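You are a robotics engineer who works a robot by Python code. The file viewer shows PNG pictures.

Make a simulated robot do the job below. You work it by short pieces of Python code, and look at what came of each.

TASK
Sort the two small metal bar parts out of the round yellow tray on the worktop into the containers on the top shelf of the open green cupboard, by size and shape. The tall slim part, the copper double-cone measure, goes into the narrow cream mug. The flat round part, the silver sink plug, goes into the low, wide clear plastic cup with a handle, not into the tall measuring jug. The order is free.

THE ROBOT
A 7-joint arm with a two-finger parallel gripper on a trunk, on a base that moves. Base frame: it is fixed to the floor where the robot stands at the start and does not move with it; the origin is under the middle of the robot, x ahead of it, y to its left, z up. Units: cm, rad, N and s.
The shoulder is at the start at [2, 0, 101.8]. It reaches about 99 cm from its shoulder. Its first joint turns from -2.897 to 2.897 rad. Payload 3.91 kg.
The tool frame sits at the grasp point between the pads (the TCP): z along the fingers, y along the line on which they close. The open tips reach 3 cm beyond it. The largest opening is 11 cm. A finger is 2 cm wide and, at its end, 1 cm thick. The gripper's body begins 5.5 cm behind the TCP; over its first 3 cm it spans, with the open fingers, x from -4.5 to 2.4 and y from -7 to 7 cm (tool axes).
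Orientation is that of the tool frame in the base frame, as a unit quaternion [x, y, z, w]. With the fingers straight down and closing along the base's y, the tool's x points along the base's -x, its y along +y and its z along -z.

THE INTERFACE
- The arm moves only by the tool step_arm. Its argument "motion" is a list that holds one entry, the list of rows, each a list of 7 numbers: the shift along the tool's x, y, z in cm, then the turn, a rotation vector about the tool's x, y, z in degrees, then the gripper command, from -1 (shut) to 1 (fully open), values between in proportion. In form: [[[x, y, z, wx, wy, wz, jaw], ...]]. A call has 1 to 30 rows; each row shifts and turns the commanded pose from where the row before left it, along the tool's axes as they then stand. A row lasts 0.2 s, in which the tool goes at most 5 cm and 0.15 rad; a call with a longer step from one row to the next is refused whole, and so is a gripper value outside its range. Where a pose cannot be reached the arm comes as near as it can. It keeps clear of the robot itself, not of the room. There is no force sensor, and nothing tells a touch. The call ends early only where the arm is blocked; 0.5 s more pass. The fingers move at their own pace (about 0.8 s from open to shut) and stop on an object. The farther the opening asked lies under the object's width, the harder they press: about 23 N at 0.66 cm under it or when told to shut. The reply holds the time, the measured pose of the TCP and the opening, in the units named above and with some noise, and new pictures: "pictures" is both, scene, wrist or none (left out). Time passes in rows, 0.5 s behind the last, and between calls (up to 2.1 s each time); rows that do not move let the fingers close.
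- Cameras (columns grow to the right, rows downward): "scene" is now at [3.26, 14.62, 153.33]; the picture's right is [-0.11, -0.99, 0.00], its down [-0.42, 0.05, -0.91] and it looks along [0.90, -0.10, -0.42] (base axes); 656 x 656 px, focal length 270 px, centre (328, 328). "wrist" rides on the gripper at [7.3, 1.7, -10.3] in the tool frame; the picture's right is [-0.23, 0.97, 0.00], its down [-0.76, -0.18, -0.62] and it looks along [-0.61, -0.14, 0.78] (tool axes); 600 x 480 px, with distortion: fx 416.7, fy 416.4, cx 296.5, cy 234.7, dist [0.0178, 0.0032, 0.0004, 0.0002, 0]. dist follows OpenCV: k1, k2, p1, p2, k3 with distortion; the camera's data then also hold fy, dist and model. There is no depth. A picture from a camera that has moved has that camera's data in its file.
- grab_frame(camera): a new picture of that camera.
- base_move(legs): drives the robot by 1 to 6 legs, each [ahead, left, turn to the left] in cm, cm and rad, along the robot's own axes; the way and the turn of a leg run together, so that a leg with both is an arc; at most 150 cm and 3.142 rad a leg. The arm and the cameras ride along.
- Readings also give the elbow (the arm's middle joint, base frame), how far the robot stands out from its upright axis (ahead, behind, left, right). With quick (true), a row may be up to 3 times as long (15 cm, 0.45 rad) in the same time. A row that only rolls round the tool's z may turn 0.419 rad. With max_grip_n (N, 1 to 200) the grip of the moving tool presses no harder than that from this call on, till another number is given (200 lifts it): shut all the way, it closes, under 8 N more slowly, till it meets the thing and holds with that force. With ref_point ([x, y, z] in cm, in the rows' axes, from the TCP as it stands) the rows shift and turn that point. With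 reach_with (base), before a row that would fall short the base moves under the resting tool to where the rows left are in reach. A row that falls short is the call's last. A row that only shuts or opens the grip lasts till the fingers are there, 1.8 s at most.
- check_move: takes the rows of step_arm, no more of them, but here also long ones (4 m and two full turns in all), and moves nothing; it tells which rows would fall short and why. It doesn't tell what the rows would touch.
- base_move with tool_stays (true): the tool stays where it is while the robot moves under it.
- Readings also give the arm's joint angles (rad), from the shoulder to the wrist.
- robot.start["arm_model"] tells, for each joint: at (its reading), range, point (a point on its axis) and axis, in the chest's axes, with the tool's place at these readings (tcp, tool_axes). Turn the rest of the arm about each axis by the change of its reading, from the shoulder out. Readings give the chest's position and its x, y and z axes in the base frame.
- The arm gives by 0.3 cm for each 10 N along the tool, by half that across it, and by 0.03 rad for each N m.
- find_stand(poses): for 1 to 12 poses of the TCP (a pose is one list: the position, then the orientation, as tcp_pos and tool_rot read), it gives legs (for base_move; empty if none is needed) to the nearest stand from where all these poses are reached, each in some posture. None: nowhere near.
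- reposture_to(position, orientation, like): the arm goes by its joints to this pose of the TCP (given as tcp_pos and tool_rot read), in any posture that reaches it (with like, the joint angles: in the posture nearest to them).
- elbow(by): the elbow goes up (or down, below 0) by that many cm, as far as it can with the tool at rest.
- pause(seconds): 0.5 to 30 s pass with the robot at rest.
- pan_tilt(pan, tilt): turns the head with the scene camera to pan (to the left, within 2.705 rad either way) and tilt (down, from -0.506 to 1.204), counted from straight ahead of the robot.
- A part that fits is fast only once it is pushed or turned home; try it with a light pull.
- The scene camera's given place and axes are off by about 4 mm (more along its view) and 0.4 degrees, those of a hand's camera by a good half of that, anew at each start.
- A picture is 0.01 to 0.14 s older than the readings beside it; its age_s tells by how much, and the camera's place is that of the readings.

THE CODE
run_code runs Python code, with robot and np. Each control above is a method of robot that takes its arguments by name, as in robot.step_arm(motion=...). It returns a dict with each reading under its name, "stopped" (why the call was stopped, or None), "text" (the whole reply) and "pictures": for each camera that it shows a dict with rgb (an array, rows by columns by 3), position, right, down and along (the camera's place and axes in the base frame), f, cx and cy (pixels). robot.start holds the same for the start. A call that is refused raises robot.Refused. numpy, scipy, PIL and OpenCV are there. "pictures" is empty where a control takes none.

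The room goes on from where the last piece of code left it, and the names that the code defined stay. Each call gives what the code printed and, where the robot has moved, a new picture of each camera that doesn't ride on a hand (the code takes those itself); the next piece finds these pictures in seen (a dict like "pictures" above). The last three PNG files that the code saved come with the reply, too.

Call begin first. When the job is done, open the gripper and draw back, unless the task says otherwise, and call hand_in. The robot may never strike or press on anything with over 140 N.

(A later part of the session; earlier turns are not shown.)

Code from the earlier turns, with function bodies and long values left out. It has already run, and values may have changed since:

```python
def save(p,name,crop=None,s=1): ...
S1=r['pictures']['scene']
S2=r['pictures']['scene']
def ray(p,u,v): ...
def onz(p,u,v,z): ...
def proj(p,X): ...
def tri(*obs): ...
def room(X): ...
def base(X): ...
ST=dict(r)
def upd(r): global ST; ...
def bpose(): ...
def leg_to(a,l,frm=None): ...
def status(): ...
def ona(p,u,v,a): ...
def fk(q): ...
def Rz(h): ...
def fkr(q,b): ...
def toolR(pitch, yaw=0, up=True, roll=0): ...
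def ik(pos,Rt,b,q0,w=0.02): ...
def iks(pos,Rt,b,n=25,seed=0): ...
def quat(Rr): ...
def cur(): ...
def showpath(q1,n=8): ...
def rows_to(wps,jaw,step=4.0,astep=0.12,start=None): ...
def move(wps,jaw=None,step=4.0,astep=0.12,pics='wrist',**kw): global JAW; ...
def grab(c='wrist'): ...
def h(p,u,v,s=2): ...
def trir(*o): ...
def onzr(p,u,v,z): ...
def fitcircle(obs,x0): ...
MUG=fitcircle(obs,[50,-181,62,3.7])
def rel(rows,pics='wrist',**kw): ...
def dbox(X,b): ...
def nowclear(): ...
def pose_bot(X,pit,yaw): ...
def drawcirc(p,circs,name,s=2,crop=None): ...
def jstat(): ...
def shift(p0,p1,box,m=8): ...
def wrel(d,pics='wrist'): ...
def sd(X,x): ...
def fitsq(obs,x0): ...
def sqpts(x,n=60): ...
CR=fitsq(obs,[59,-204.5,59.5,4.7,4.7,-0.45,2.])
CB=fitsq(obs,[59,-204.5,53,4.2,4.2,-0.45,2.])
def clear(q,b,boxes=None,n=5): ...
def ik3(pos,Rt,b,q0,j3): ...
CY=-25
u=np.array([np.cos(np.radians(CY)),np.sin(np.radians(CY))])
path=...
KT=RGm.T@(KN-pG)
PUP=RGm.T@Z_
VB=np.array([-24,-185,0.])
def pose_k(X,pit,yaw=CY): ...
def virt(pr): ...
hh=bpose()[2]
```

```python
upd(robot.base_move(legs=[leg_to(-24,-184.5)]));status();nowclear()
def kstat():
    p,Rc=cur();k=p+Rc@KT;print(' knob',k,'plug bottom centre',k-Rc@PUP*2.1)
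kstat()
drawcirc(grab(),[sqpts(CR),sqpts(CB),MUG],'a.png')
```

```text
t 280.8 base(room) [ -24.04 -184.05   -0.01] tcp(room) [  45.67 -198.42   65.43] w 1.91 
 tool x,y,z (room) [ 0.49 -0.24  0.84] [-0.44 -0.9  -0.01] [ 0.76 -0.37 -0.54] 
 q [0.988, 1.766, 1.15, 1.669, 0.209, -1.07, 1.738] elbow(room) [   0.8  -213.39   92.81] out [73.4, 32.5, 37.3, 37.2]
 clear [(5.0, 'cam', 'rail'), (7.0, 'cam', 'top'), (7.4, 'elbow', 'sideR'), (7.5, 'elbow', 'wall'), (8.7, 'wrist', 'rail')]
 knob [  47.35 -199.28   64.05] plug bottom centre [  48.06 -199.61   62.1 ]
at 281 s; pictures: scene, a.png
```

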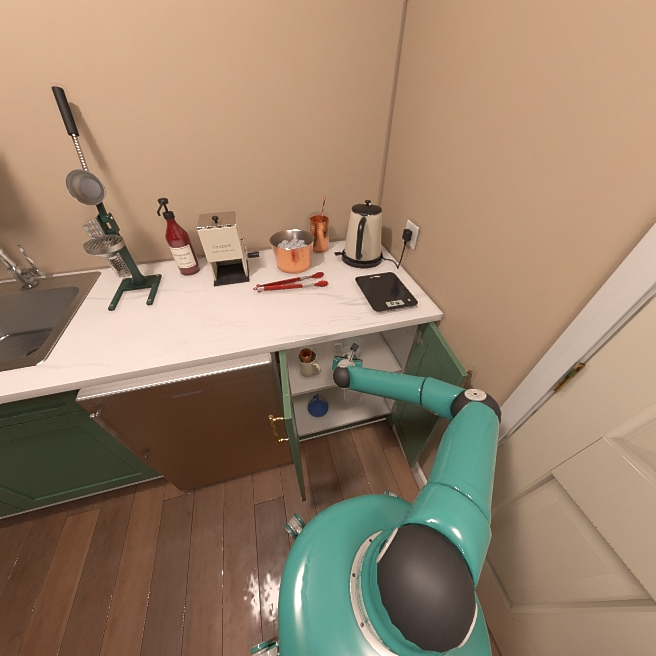

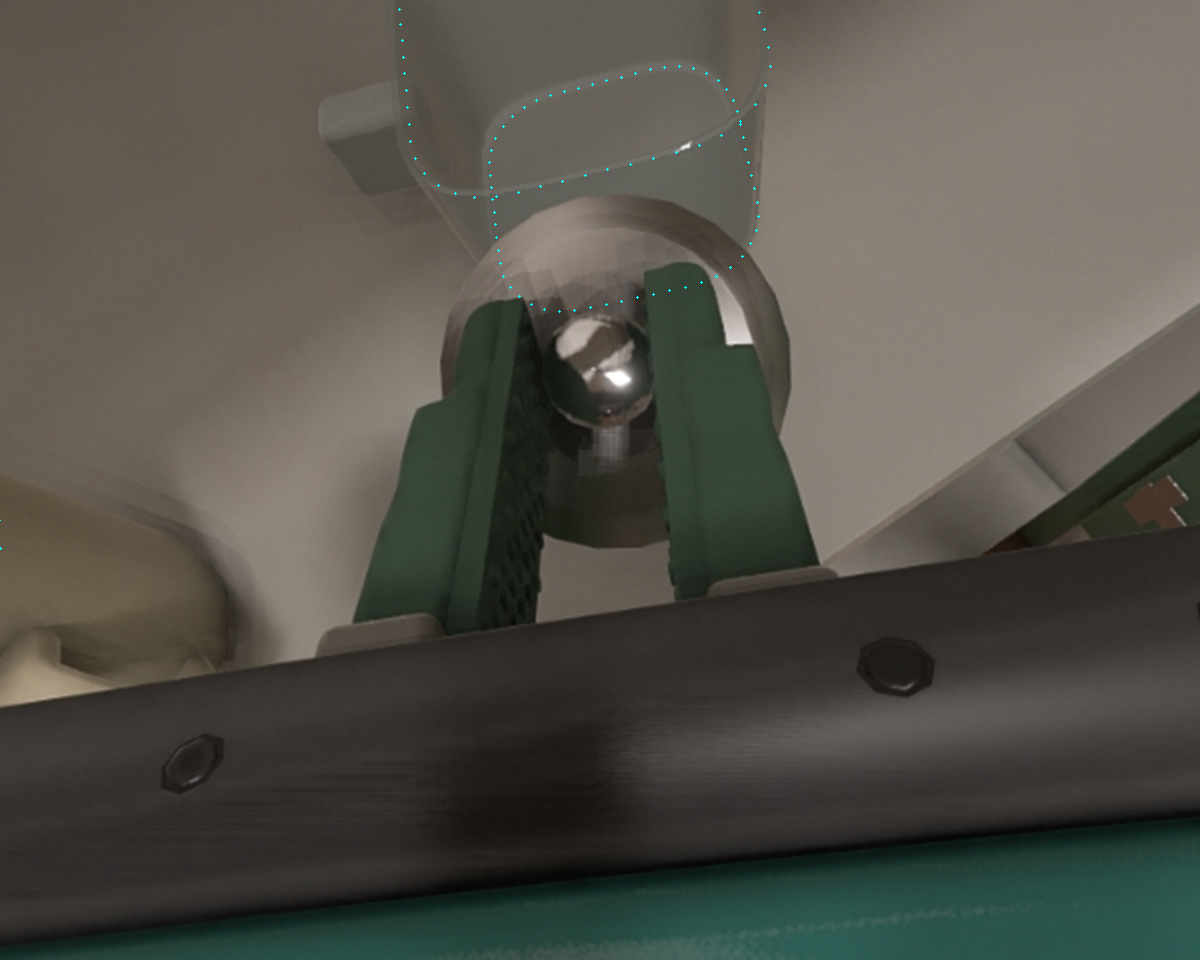

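```python
PB=KT-PUP*2.1
def pose_p(X,pit,yaw=CY):
    Rm=toolR(pit,yaw);return np.array(X,float)-Rm@PB,Rm
upd(robot.elbow(by=-3));status();nowclear()
CC=np.array([58.33,-204.22])
r=move([pose_p((*(CC-u*5),62.3),33)],step=1.5,astep=0.05);nowclear();kstat()
r=move([pose_p((*CC,62.2),35)],step=1.2,astep=0.05);upd(robot.pause(seconds=0.5));status();nowclear();kstat()
drawcirc(grab(),[sqpts(CR),sqpts(CB),MUG],'a.png')
S=grab('scene');save(S,'b.png',(280,300,440,430),6)
```

```text
t 281.6 base(room) [ -24.05 -184.05   -0.01] tcp(room) [  45.66 -198.4    65.44] w 1.91 
 tool x,y,z (room) [ 0.49 -0.24  0.84] [-0.44 -0.9  -0.01] [ 0.76 -0.37 -0.54] 
 q [1.026, 1.859, 1.227, 1.669, 0.169, -1.087, 1.63] elbow(room) [  -0.57 -213.3    89.77] out [73.4, 32.5, 37.3, 37.2]
 clear [(5.0, 'cam', 'rail'), (7.0, 'cam', 'top'), (7.4, 'elbow', 'wall'), (7.8, 'elbow', 'sideR'), (8.8, 'wrist', 'rail')]
 clear [(4.8, 'cam', 'rail'), (5.6, 'wrist', 'rail'), (5.9, 'fore', 'rail'), (6.6, 'fore', 'top'), (6.8, 'cam', 'top')]
 knob [  52.91 -201.47   64.37] plug bottom centre [  53.63 -201.79   62.42]
t 285.1 base(room) [ -24.04 -184.05   -0.01] tcp(room) [  56.17 -203.17   65.5 ] w 1.91 
 tool x,y,z (room) [ 0.52 -0.24  0.82] [-0.42 -0.91  0.  ] [ 0.74 -0.34 -0.58] 
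 q [0.806, 1.784, 1.241, 1.215, 0.405, -0.805, 1.517] elbow(room) [   5.72 -208.84   92.65] out [83.9, 32.5, 37.3, 37.2]
 clear [(3.2, 'fore', 'rail'), (4.0, 'fore', 'top'), (4.4, 'wrist', 'rail'), (4.9, 'cam', 'rail'), (6.4, 'wrist', 'top')]
 knob [  57.81 -203.98   64.04] plug bottom centre [  58.45 -204.27   62.06]
at 285 s; pictures: scene, a.png, b.png
```

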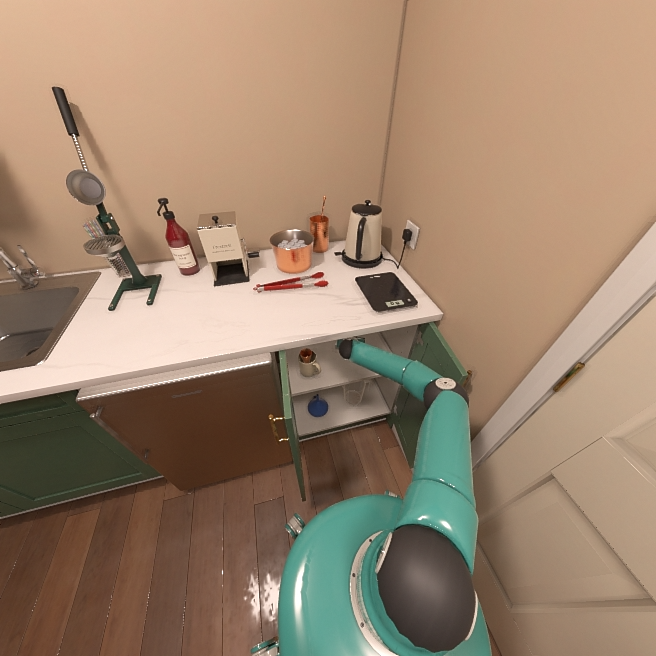

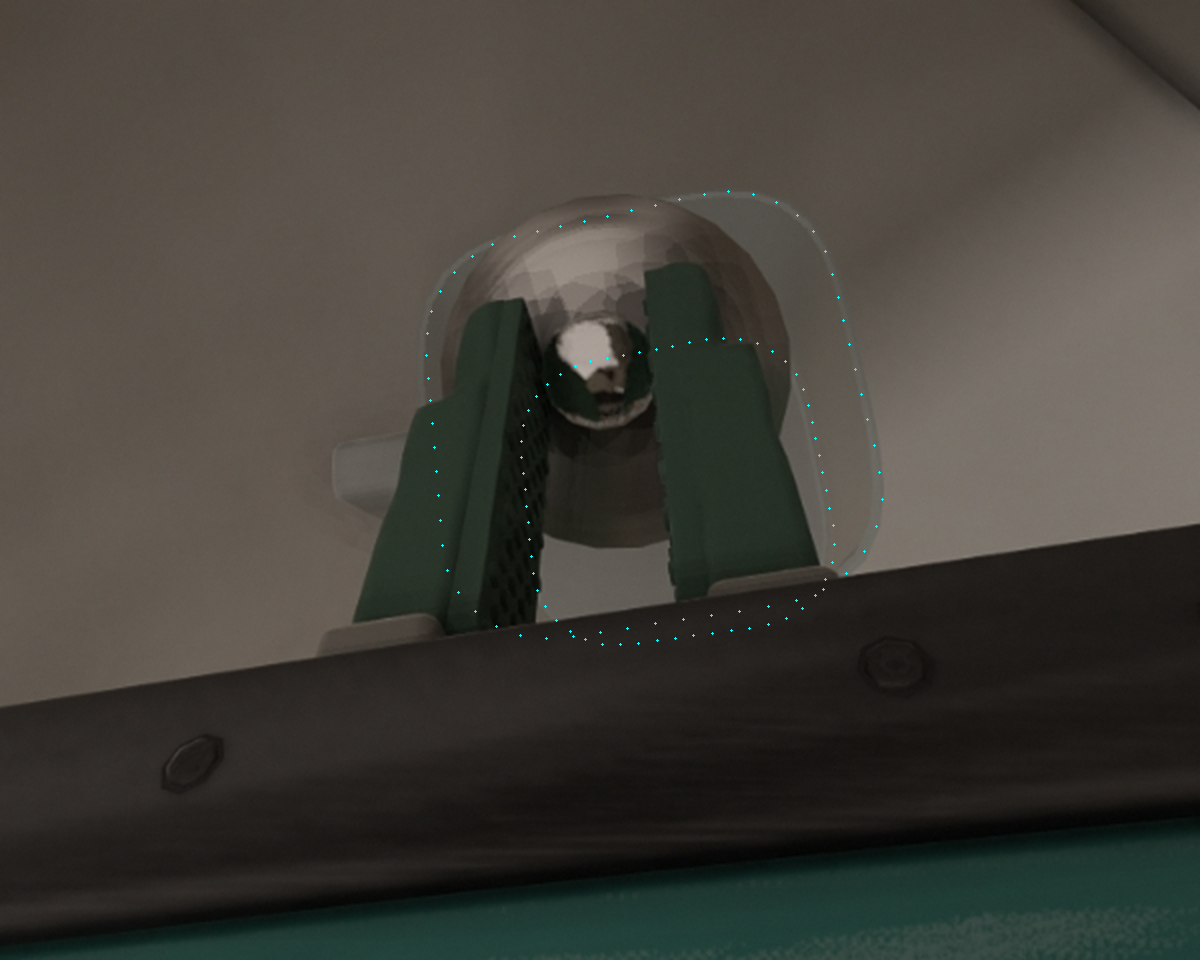

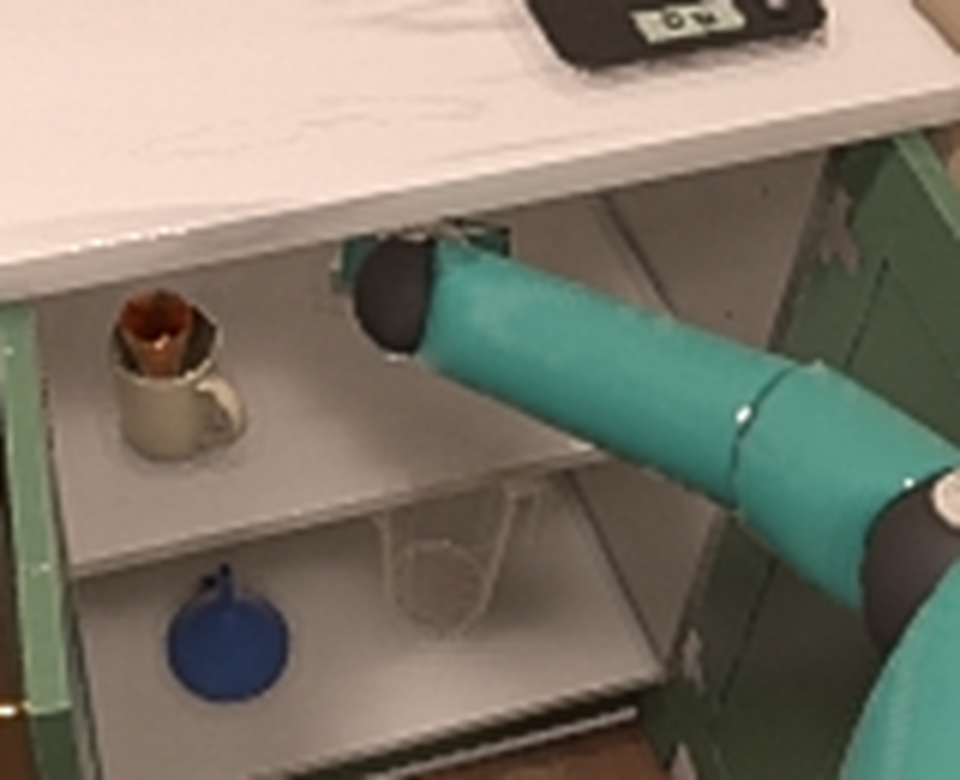

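```python
r=move([pose_p((*CC,58.4),43)],step=0.9,astep=0.04);nowclear();kstat();drawcirc(grab(),[sqpts(CR),sqpts(CB)],'a.png')
r=move([pose_p((*(CC+u*.15),56.2),50),pose_p((*(CC+u*.2),54.7),55)],step=0.8,astep=0.04);upd(robot.pause(seconds=0.5));status();nowclear();kstat()
Q1=grab();drawcirc(Q1,[sqpts(CR),sqpts(CB)],'b.png')
def rimgap():
    p,Rc=cur();X=(sqpts(CR,300)-p)@Rc
    w=ST['width']/2
    f=min(np.min(dbox(X,([-1.1,s0,-5.5],[1.1,s1,3]))) for s0,s1 in ((w,w+2.1),(-w-2.1,-w)))
    print(' rim gap fingers',round(f,2),'body',round(np.min(dbox(X,([-4.5,-7,-9],[2.4,7,-5.5]))),2))
rimgap()
```

```text
clear [(3.2, 'fore', 'rail'), (3.9, 'fore', 'top'), (5.5, 'wrist', 'rail'), (7.5, 'wrist', 'top'), (8.0, 'cam', 'rail')]
 knob [  58.01 -204.1    60.44] plug bottom centre [  58.4  -204.28   58.38]
t 288.5 base(room) [ -24.04 -184.05   -0.01] tcp(room) [  57.36 -203.68   58.75] w 1.91 
 tool x,y,z (room) [ 0.74 -0.35  0.58] [-0.42 -0.91 -0.  ] [ 0.52 -0.24 -0.82] 
 q [0.614, 1.834, 1.281, 0.794, 1.051, -0.74, 0.955] elbow(room) [   9.39 -202.29   90.6 ] out [84.7, 32.5, 37.3, 37.2]
 clear [(2.5, 'fore', 'rail'), (3.3, 'fore', 'top'), (6.1, 'wrist', 'rail'), (7.8, 'hand', 'shelf'), (8.1, 'wrist', 'top')]
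 knob [  58.47 -204.23   56.76] plug bottom centre [  58.47 -204.22   54.66]
 rim gap fingers 1.15 body 2.5
at 289 s; pictures: scene, a.png, b.png
```

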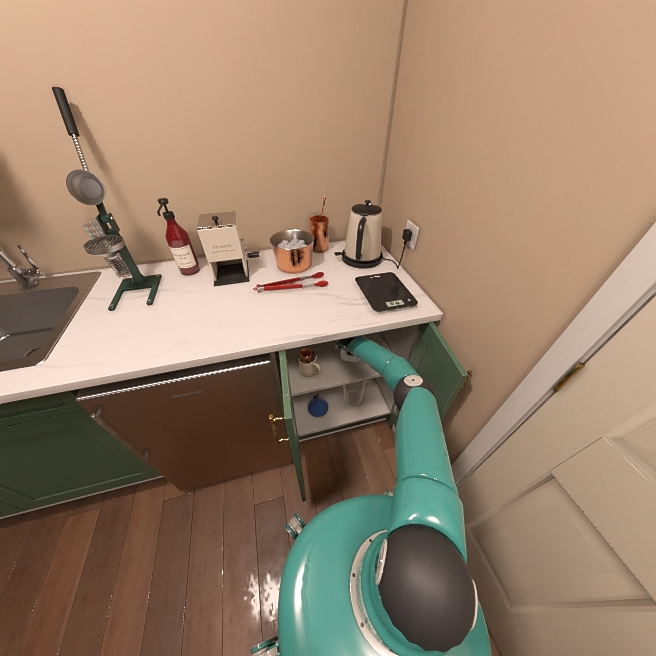

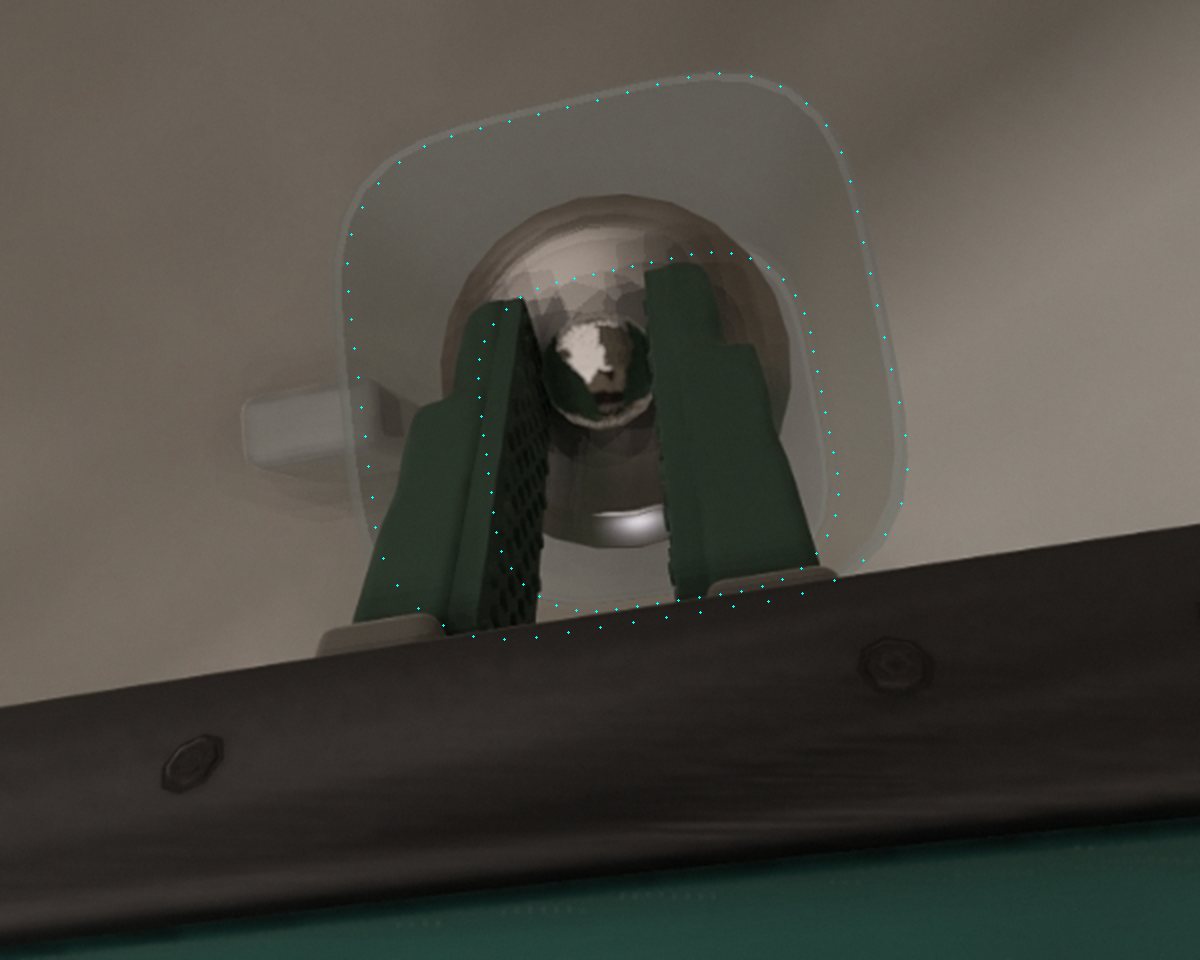

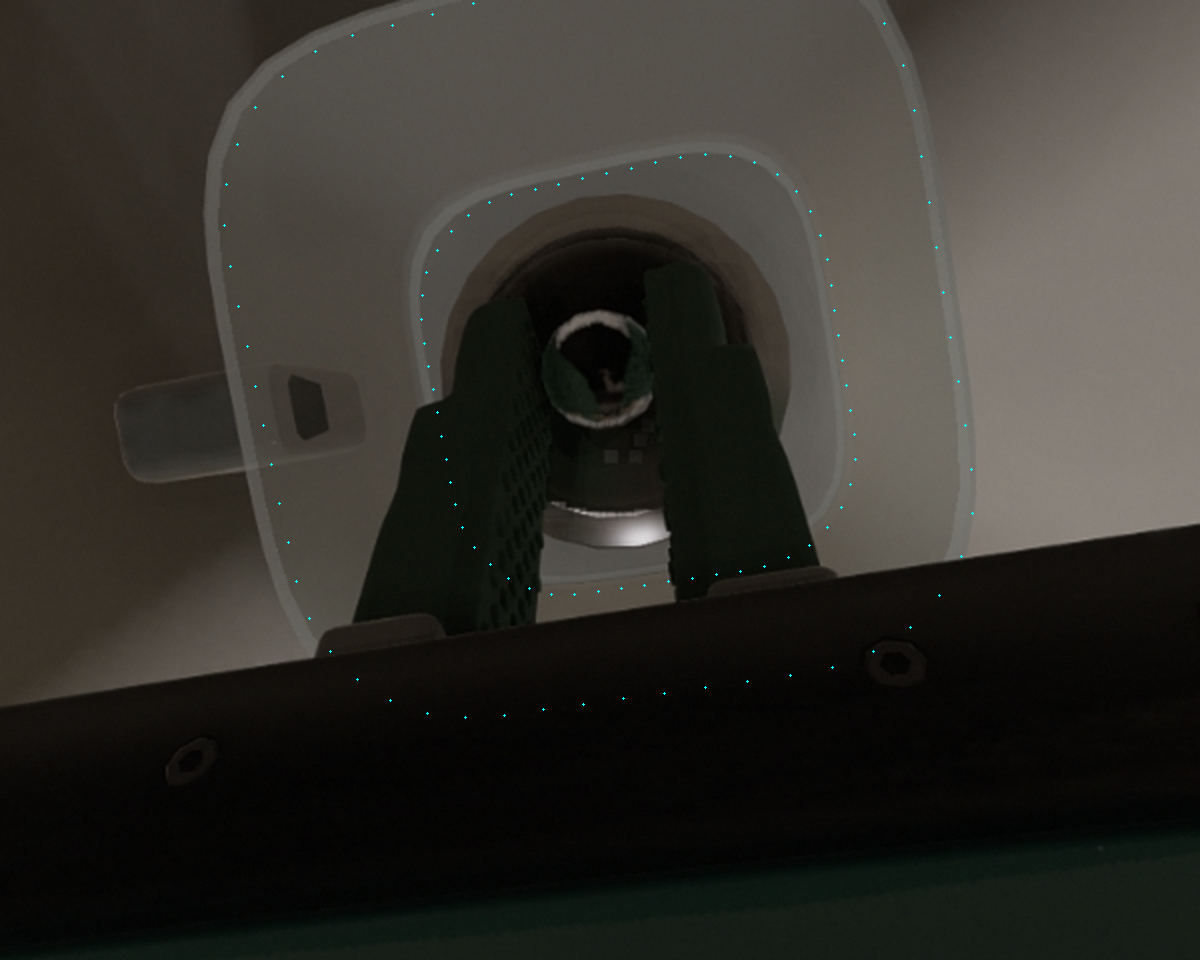

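```python
v=np.array([-u[1],u[0]])
CR0=CR.copy();CR[:2]+=u*0.22+v*0.15;CB[:2]+=u*0.3+v*0.2;CR[2]+=0.15
r=move([pose_p((*(CC+u*.6+v*.1),54.1),57)],step=0.5,astep=0.03);upd(robot.pause(seconds=0.5));nowclear();kstat();rimgap()
Q2=grab();drawcirc(Q2,[sqpts(CR),sqpts(CB)],'a.png')
for dz in (0.35,0.3):
    r=wrel([0,0,-dz]);kstat();rimgap()
drawcirc(grab(),[sqpts(CR),sqpts(CB)],'b.png');status()
```

```text
clear [(2.3, 'fore', 'rail'), (3.2, 'fore', 'top'), (6.3, 'wrist', 'rail'), (7.4, 'hand', 'shelf'), (8.3, 'wrist', 'top')]
 knob [  59.06 -204.43   56.25] plug bottom centre [  58.98 -204.39   54.16]
 rim gap fingers 1.32 body 1.82
 knob [  59.19 -204.56   55.88] plug bottom centre [  59.11 -204.53   53.79]
 rim gap fingers 1.31 body 1.41
 knob [  58.96 -204.53   55.87] plug bottom centre [  58.89 -204.49   53.78]
 rim gap fingers 1.14 body 1.53
t 290.9 base(room) [ -24.04 -184.05   -0.01] tcp(room) [  57.94 -203.99   57.91] w 1.91 
 tool x,y,z (room) [ 0.76 -0.36  0.54] [-0.43 -0.9   0.  ] [ 0.49 -0.24 -0.84] 
 q [0.545, 1.861, 1.314, 0.653, 1.136, -0.742, 0.841] elbow(room) [  10.8  -199.93   90.11] out [85.3, 32.4, 37.3, 37.2]
at 291 s; pictures: scene, a.png, b.png
```

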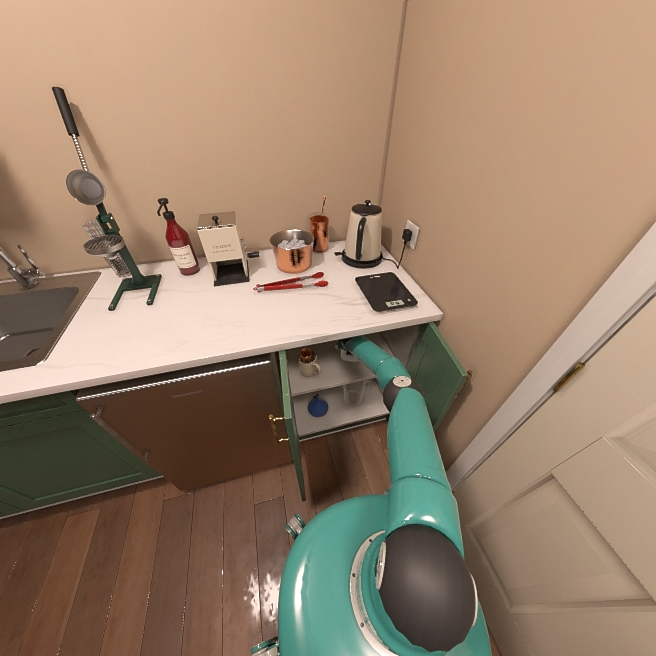

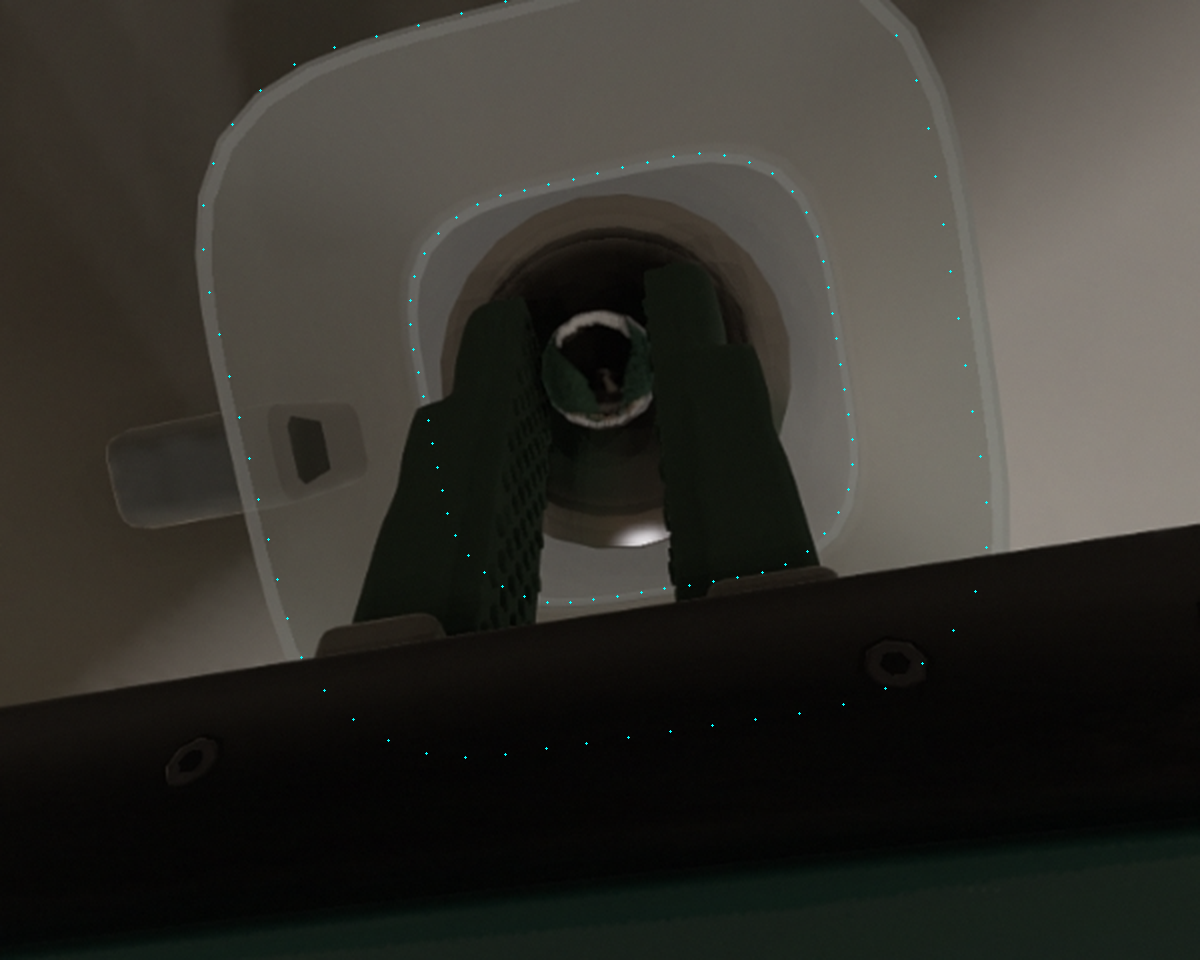

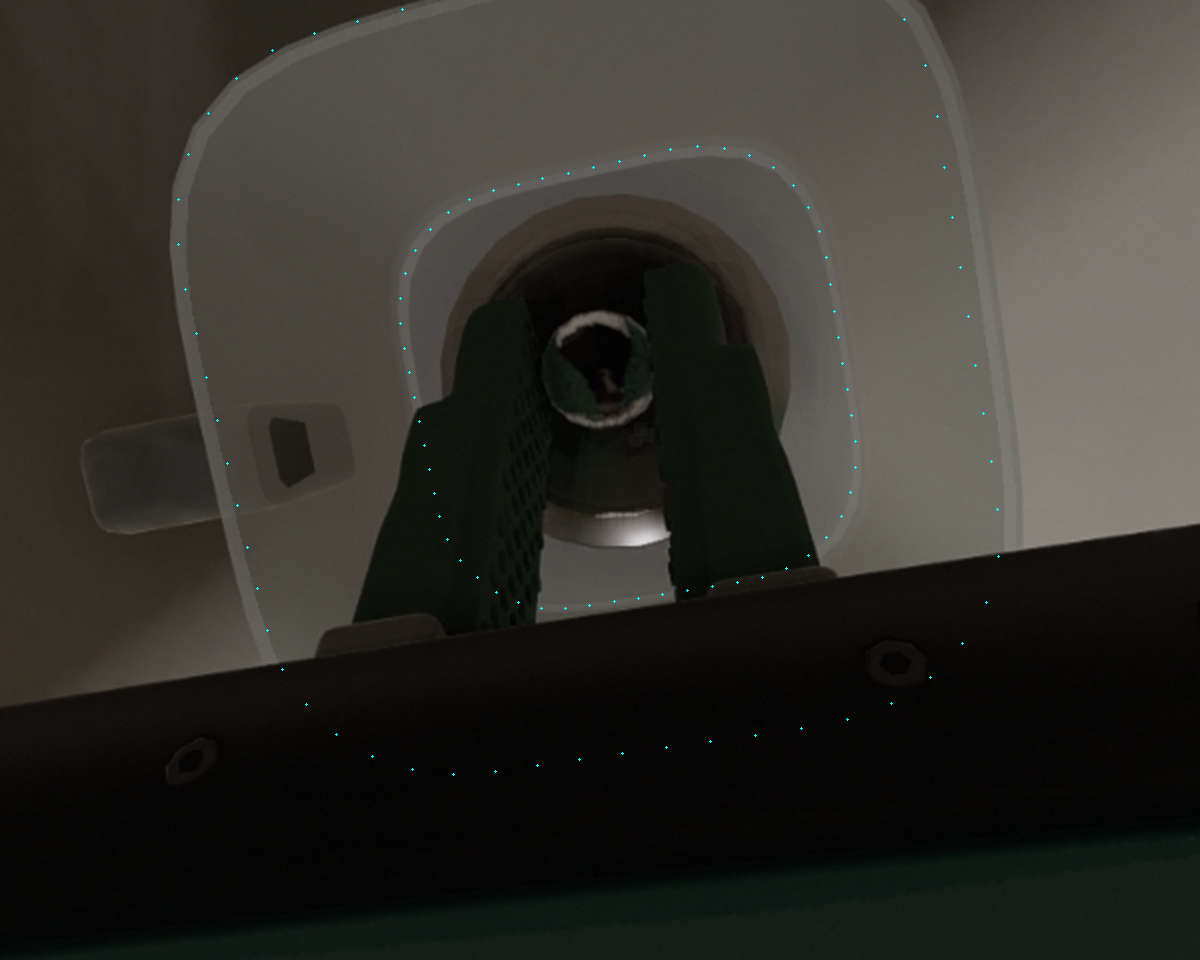

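```python
def avgk(n=4):
    K=[]
    for i in range(n):
        upd(robot.pause(seconds=0.5));p,Rc=cur();K.append(p+Rc@PB)
    print('plug bottom',np.mean(K,0),np.std(K,0),'pitch',np.degrees(np.arcsin(-Rc[2,2])),ST['joint angles'])
avgk();Q3=grab()
r=wrel([0,0,-0.25]);avgk();Q4=grab();rimgap()
a=np.concatenate([Q3['rgb'][:340,30:530],Q4['rgb'][:340,30:530]],0);save(np.clip(a*1.8,0,255),'a.png',s=1.6)
```

```text
plug bottom [  58.88 -204.49   53.79] [0. 0. 0.] pitch 57.086169951551604 [0.545, 1.861, 1.314, 0.653, 1.136, -0.744, 0.841]
plug bottom [  58.89 -204.31   53.39] [0. 0. 0.] pitch 57.086169951551604 [0.543, 1.866, 1.312, 0.651, 1.134, -0.738, 0.843]
 rim gap fingers 0.86 body 1.24
at 295 s; pictures: scene, a.png
```

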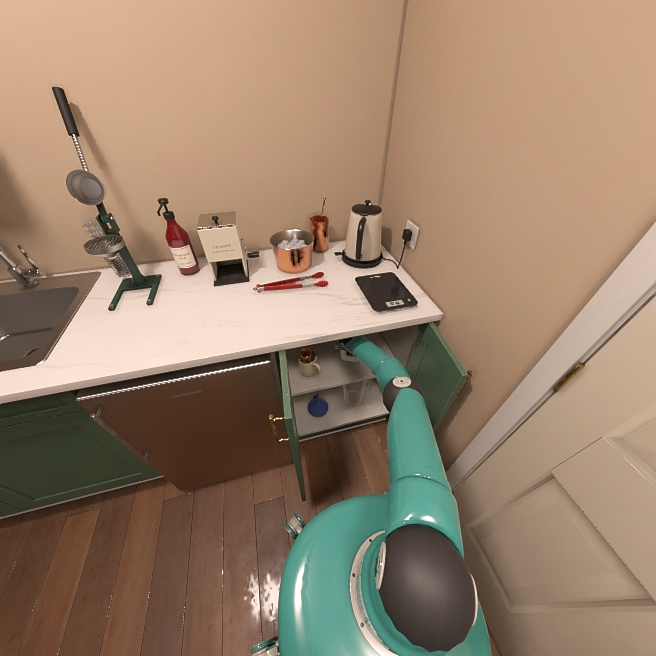

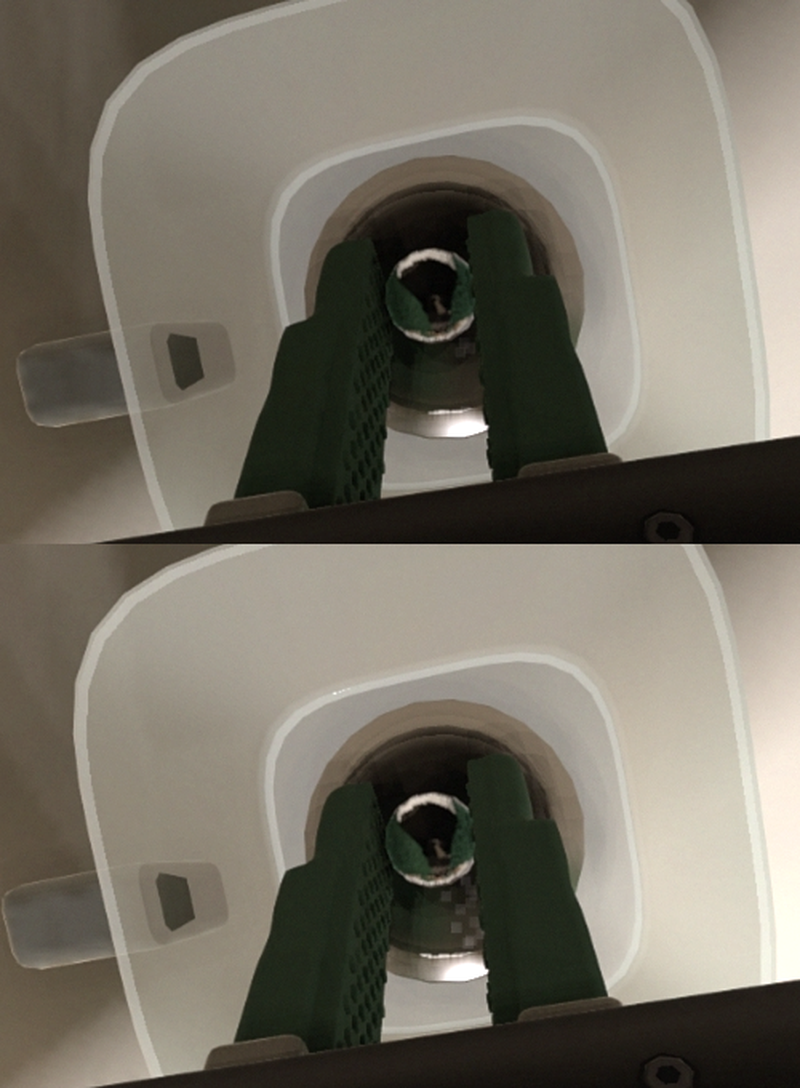

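```python
r=wrel([0,0,-0.25]);avgk(1);rimgap();Q5=grab()
r=rel([[0,0,0,0,0,0,-0.55],[0,0,0,0,0,0,-0.47],[0,0,0,0,0,0,-0.47]]);JAW=-0.47;status();rimgap();Q6=grab()
a=np.concatenate([Q5['rgb'][:340,30:530],Q6['rgb'][:340,30:530]],0);save(np.clip(a*1.8,0,255),'a.png',s=1.6)
```

```text
plug bottom [  58.72 -204.47   53.07] [0. 0. 0.] pitch 56.94861768839359 [0.539, 1.869, 1.311, 0.641, 1.133, -0.731, 0.843]
 rim gap fingers 0.63 body 1.01
t 297.7 base(room) [ -24.04 -184.05   -0.01] tcp(room) [  57.86 -203.85   57.12] w 2.92 
 tool x,y,z (room) [ 0.76 -0.36  0.54] [-0.43 -0.9   0.01] [ 0.48 -0.24 -0.84] 
 q [0.532, 1.871, 1.316, 0.628, 1.147, -0.737, 0.827] elbow(room) [  10.55 -199.58   89.7 ] out [85.4, 32.4, 37.3, 37.2]
 rim gap fingers 0.42 body 0.94
at 298 s; pictures: scene, a.png
```

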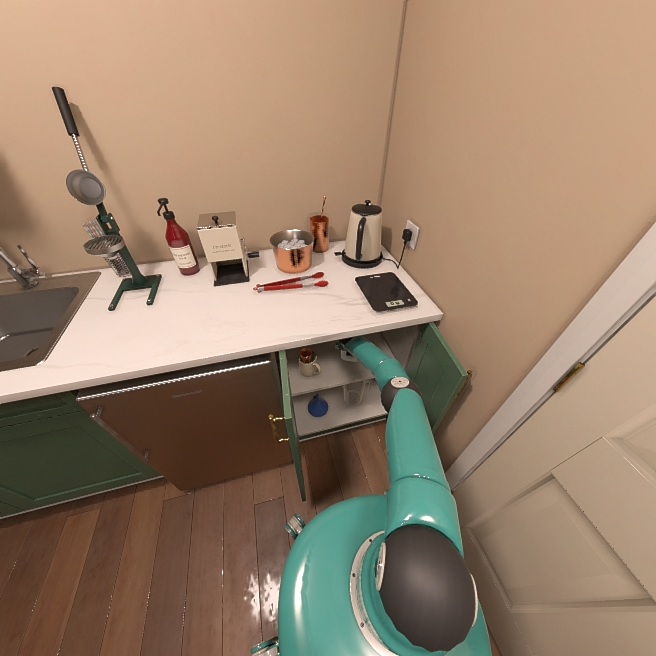

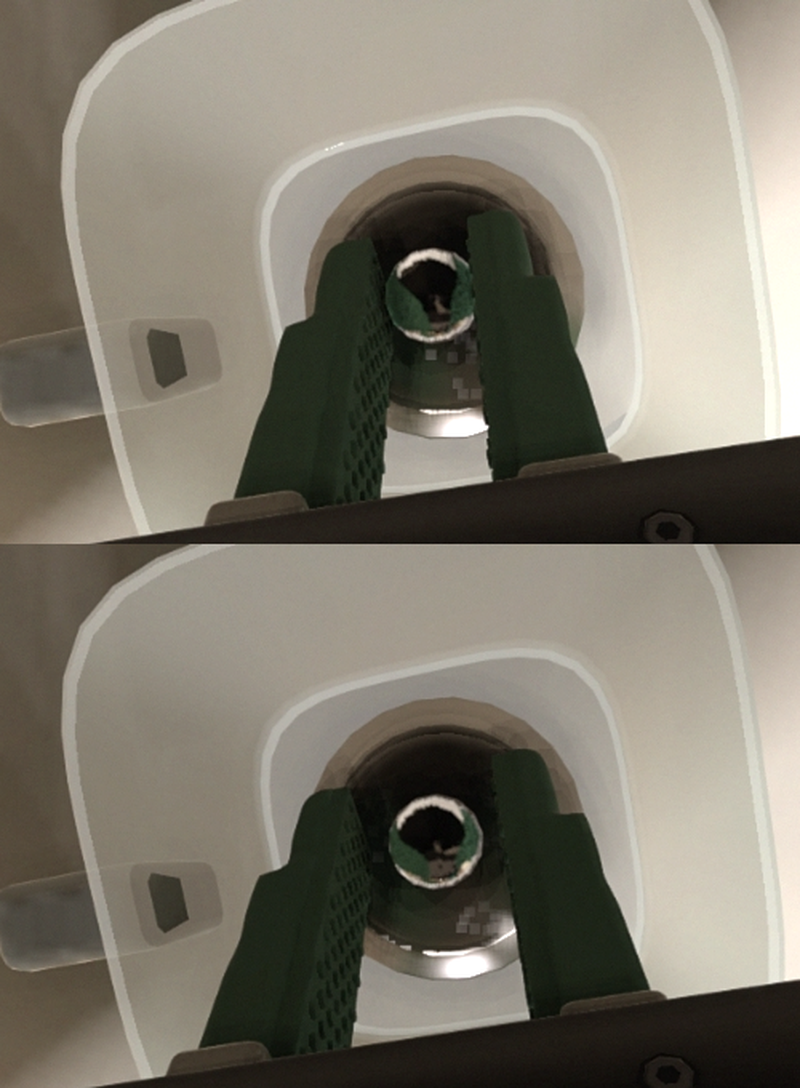

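```python
r=move([pose_p((*(CC+u*.3),54.8),55),pose_p((*(CC+u*.1),56.3),49),pose_p((*CC,58.5),42)],step=0.9,astep=0.04);nowclear();rimgap();kstat()
r=move([pose_p((*(CC-u*.5),62),34)],step=1.0,astep=0.04);nowclear();rimgap();kstat()
r=move([pose_p((*(CC-u*9),62.3),28)],step=1.5,astep=0.04);nowclear();status()
r=rel([[0,0,0,0,0,0,1]]*2);JAW=1
drawcirc(grab(),[sqpts(CR0)],'a.png')
```

```text
clear [(3.5, 'fore', 'rail'), (4.1, 'fore', 'top'), (5.7, 'wrist', 'rail'), (7.7, 'wrist', 'top'), (7.9, 'cam', 'rail')]
 rim gap fingers 0.86 body 5.09
 knob [  57.94 -204.43   60.71] plug bottom centre [  58.38 -204.62   58.67]
 clear [(3.9, 'fore', 'rail'), (4.6, 'fore', 'top'), (4.9, 'wrist', 'rail'), (5.1, 'cam', 'rail'), (6.9, 'wrist', 'top')]
 rim gap fingers 3.11 body 7.36
 knob [  57.26 -203.51   63.97] plug bottom centre [  57.94 -203.82   62.01]
 clear [(5.6, 'cam', 'rail'), (7.6, 'cam', 'top'), (7.6, 'elbow', 'sideR'), (8.1, 'elbow', 'wall'), (9.4, 'wrist', 'rail')]
t 303.1 base(room) [ -24.04 -184.05   -0.01] tcp(room) [  47.33 -199.24   65.32] w 2.92 
 tool x,y,z (room) [ 0.43 -0.2   0.88] [-0.42 -0.91  0.01] [ 0.8  -0.37 -0.47] 
 q [0.969, 1.792, 1.145, 1.604, 0.094, -1.038, 1.772] elbow(room) [   1.23 -212.47   91.51] out [75.5, 32.4, 37.3, 37.2]
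at 304 s; pictures: scene, a.png
```

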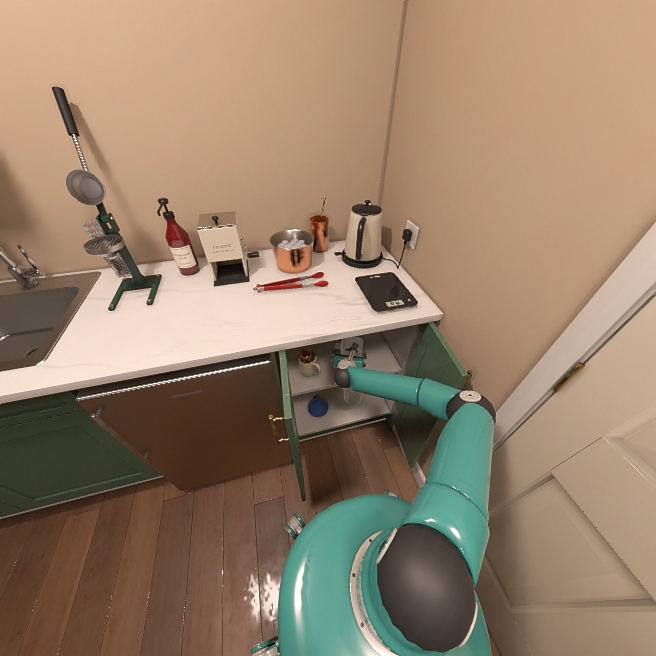

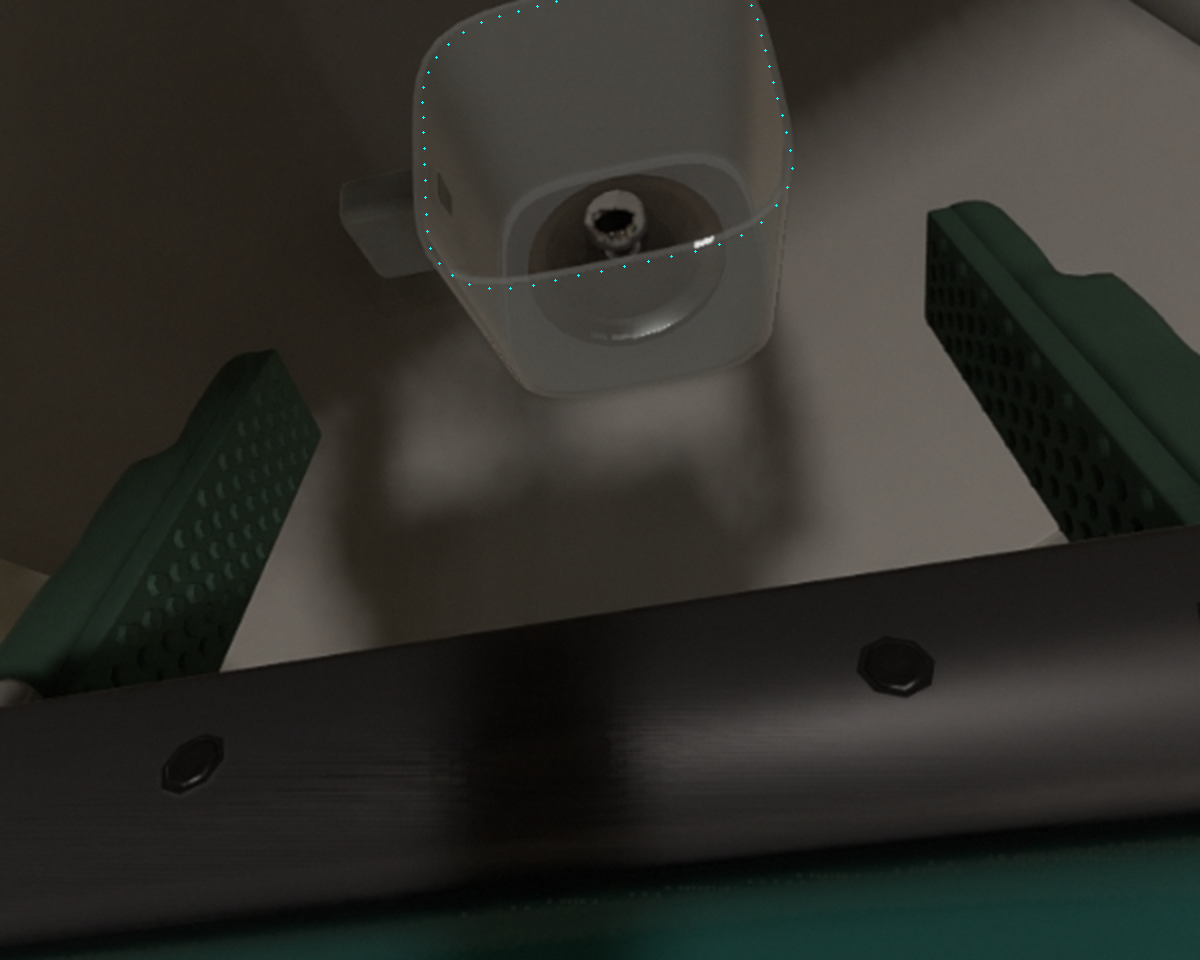

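```python
upd(robot.base_move(legs=[leg_to(-50,-182)]));status();nowclear()
r=move([((20,-195,70),toolR(3,-5))],step=2,astep=0.08);status();nowclear()
F=grab();drawcirc(F,[sqpts(CR0),MUG],'a.png')
upd(robot.base_move(legs=[leg_to(-68,-178)]));status();nowclear()
S=grab('scene');save(S,'b.png',(260,230,440,410),5)
```

```text
t 308.7 base(room) [ -49.83 -182.24   -0.01] tcp(room) [  21.74 -197.2    65.35] w 11.02 
 tool x,y,z (room) [ 0.43 -0.2   0.88] [-0.42 -0.91  0.  ] [ 0.8  -0.38 -0.47] 
 q [0.969, 1.792, 1.145, 1.604, 0.091, -1.038, 1.773] elbow(room) [ -24.6  -210.64   91.67] out [77.2, 32.2, 37.2, 37.2]
 clear [(10.0, 'elbow', 'wall'), (12.8, 'upper', 'wall'), (13.2, 'hand', 'doorL'), (14.6, 'wrist', 'doorL'), (14.9, 'fore', 'doorL')]
t 310.7 base(room) [ -49.85 -182.24   -0.01] tcp(room) [  19.88 -195.05   69.99] w 11.02 
 tool x,y,z (room) [ 0.06 -0.    1.  ] [-0.08 -1.    0.  ] [ 0.99 -0.08 -0.06] 
 q [1.115, 1.812, 1.033, 1.698, -0.707, -0.878, 2.161] elbow(room) [ -29.25 -213.4    90.75] out [73.3, 32.2, 37.2, 38.8]
 clear [(7.1, 'elbow', 'wall'), (10.7, 'upper', 'wall'), (12.4, 'fore', 'wall'), (15.0, 'hand', 'doorL'), (18.0, 'wrist', 'doorL')]
t 314.2 base(room) [ -68.16 -177.31   -0.01] tcp(room) [   1.64 -190.35   69.99] w 11.02 
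 tool x,y,z (room) [ 0.06 -0.    1.  ] [-0.08 -1.    0.  ] [ 1.   -0.08 -0.06] 
 q [1.115, 1.812, 1.033, 1.7, -0.705, -0.878, 2.159] elbow(room) [ -46.99 -209.06   90.6 ] out [73.3, 32.5, 37.3, 38.8]
 clear [(12.0, 'elbow', 'wall'), (15.6, 'upper', 'wall'), (17.3, 'fore', 'wall'), (19.6, 'hand', 'doorL'), (24.9, 'wrist', 'doorL')]
at 314 s; pictures: scene, a.png, b.png
```

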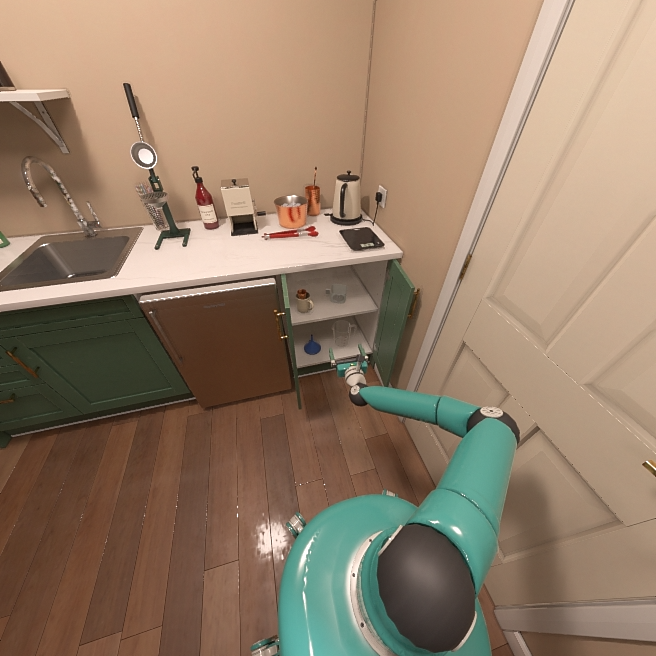

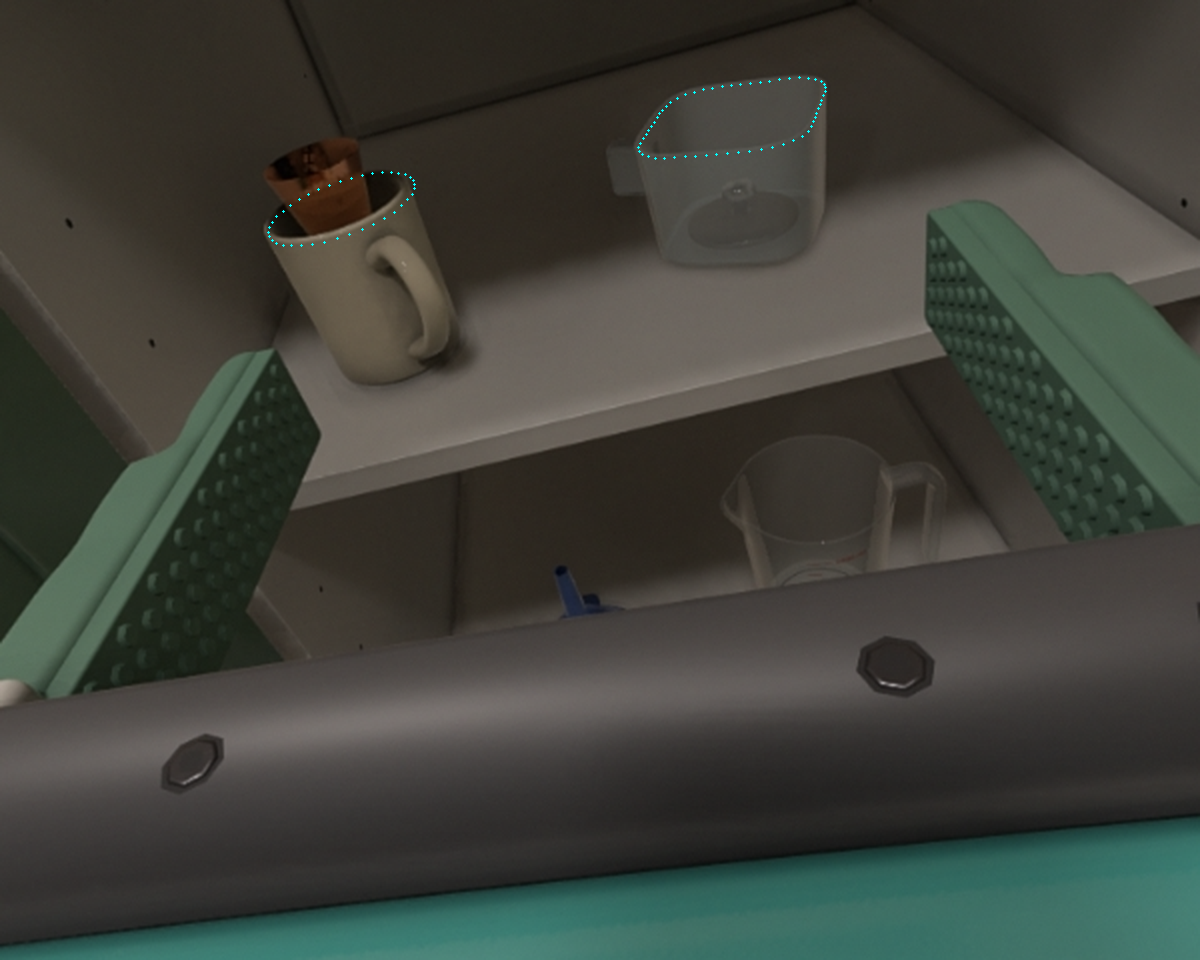

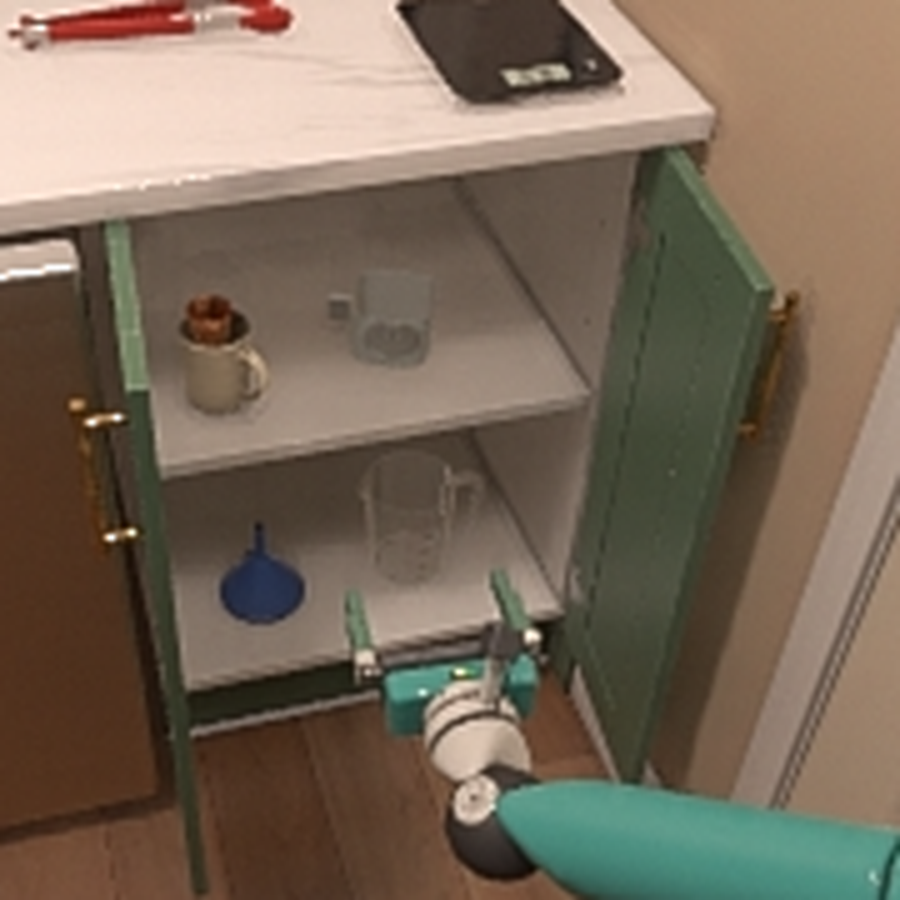

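Request:
hand_in()

```text
Handed in.
```

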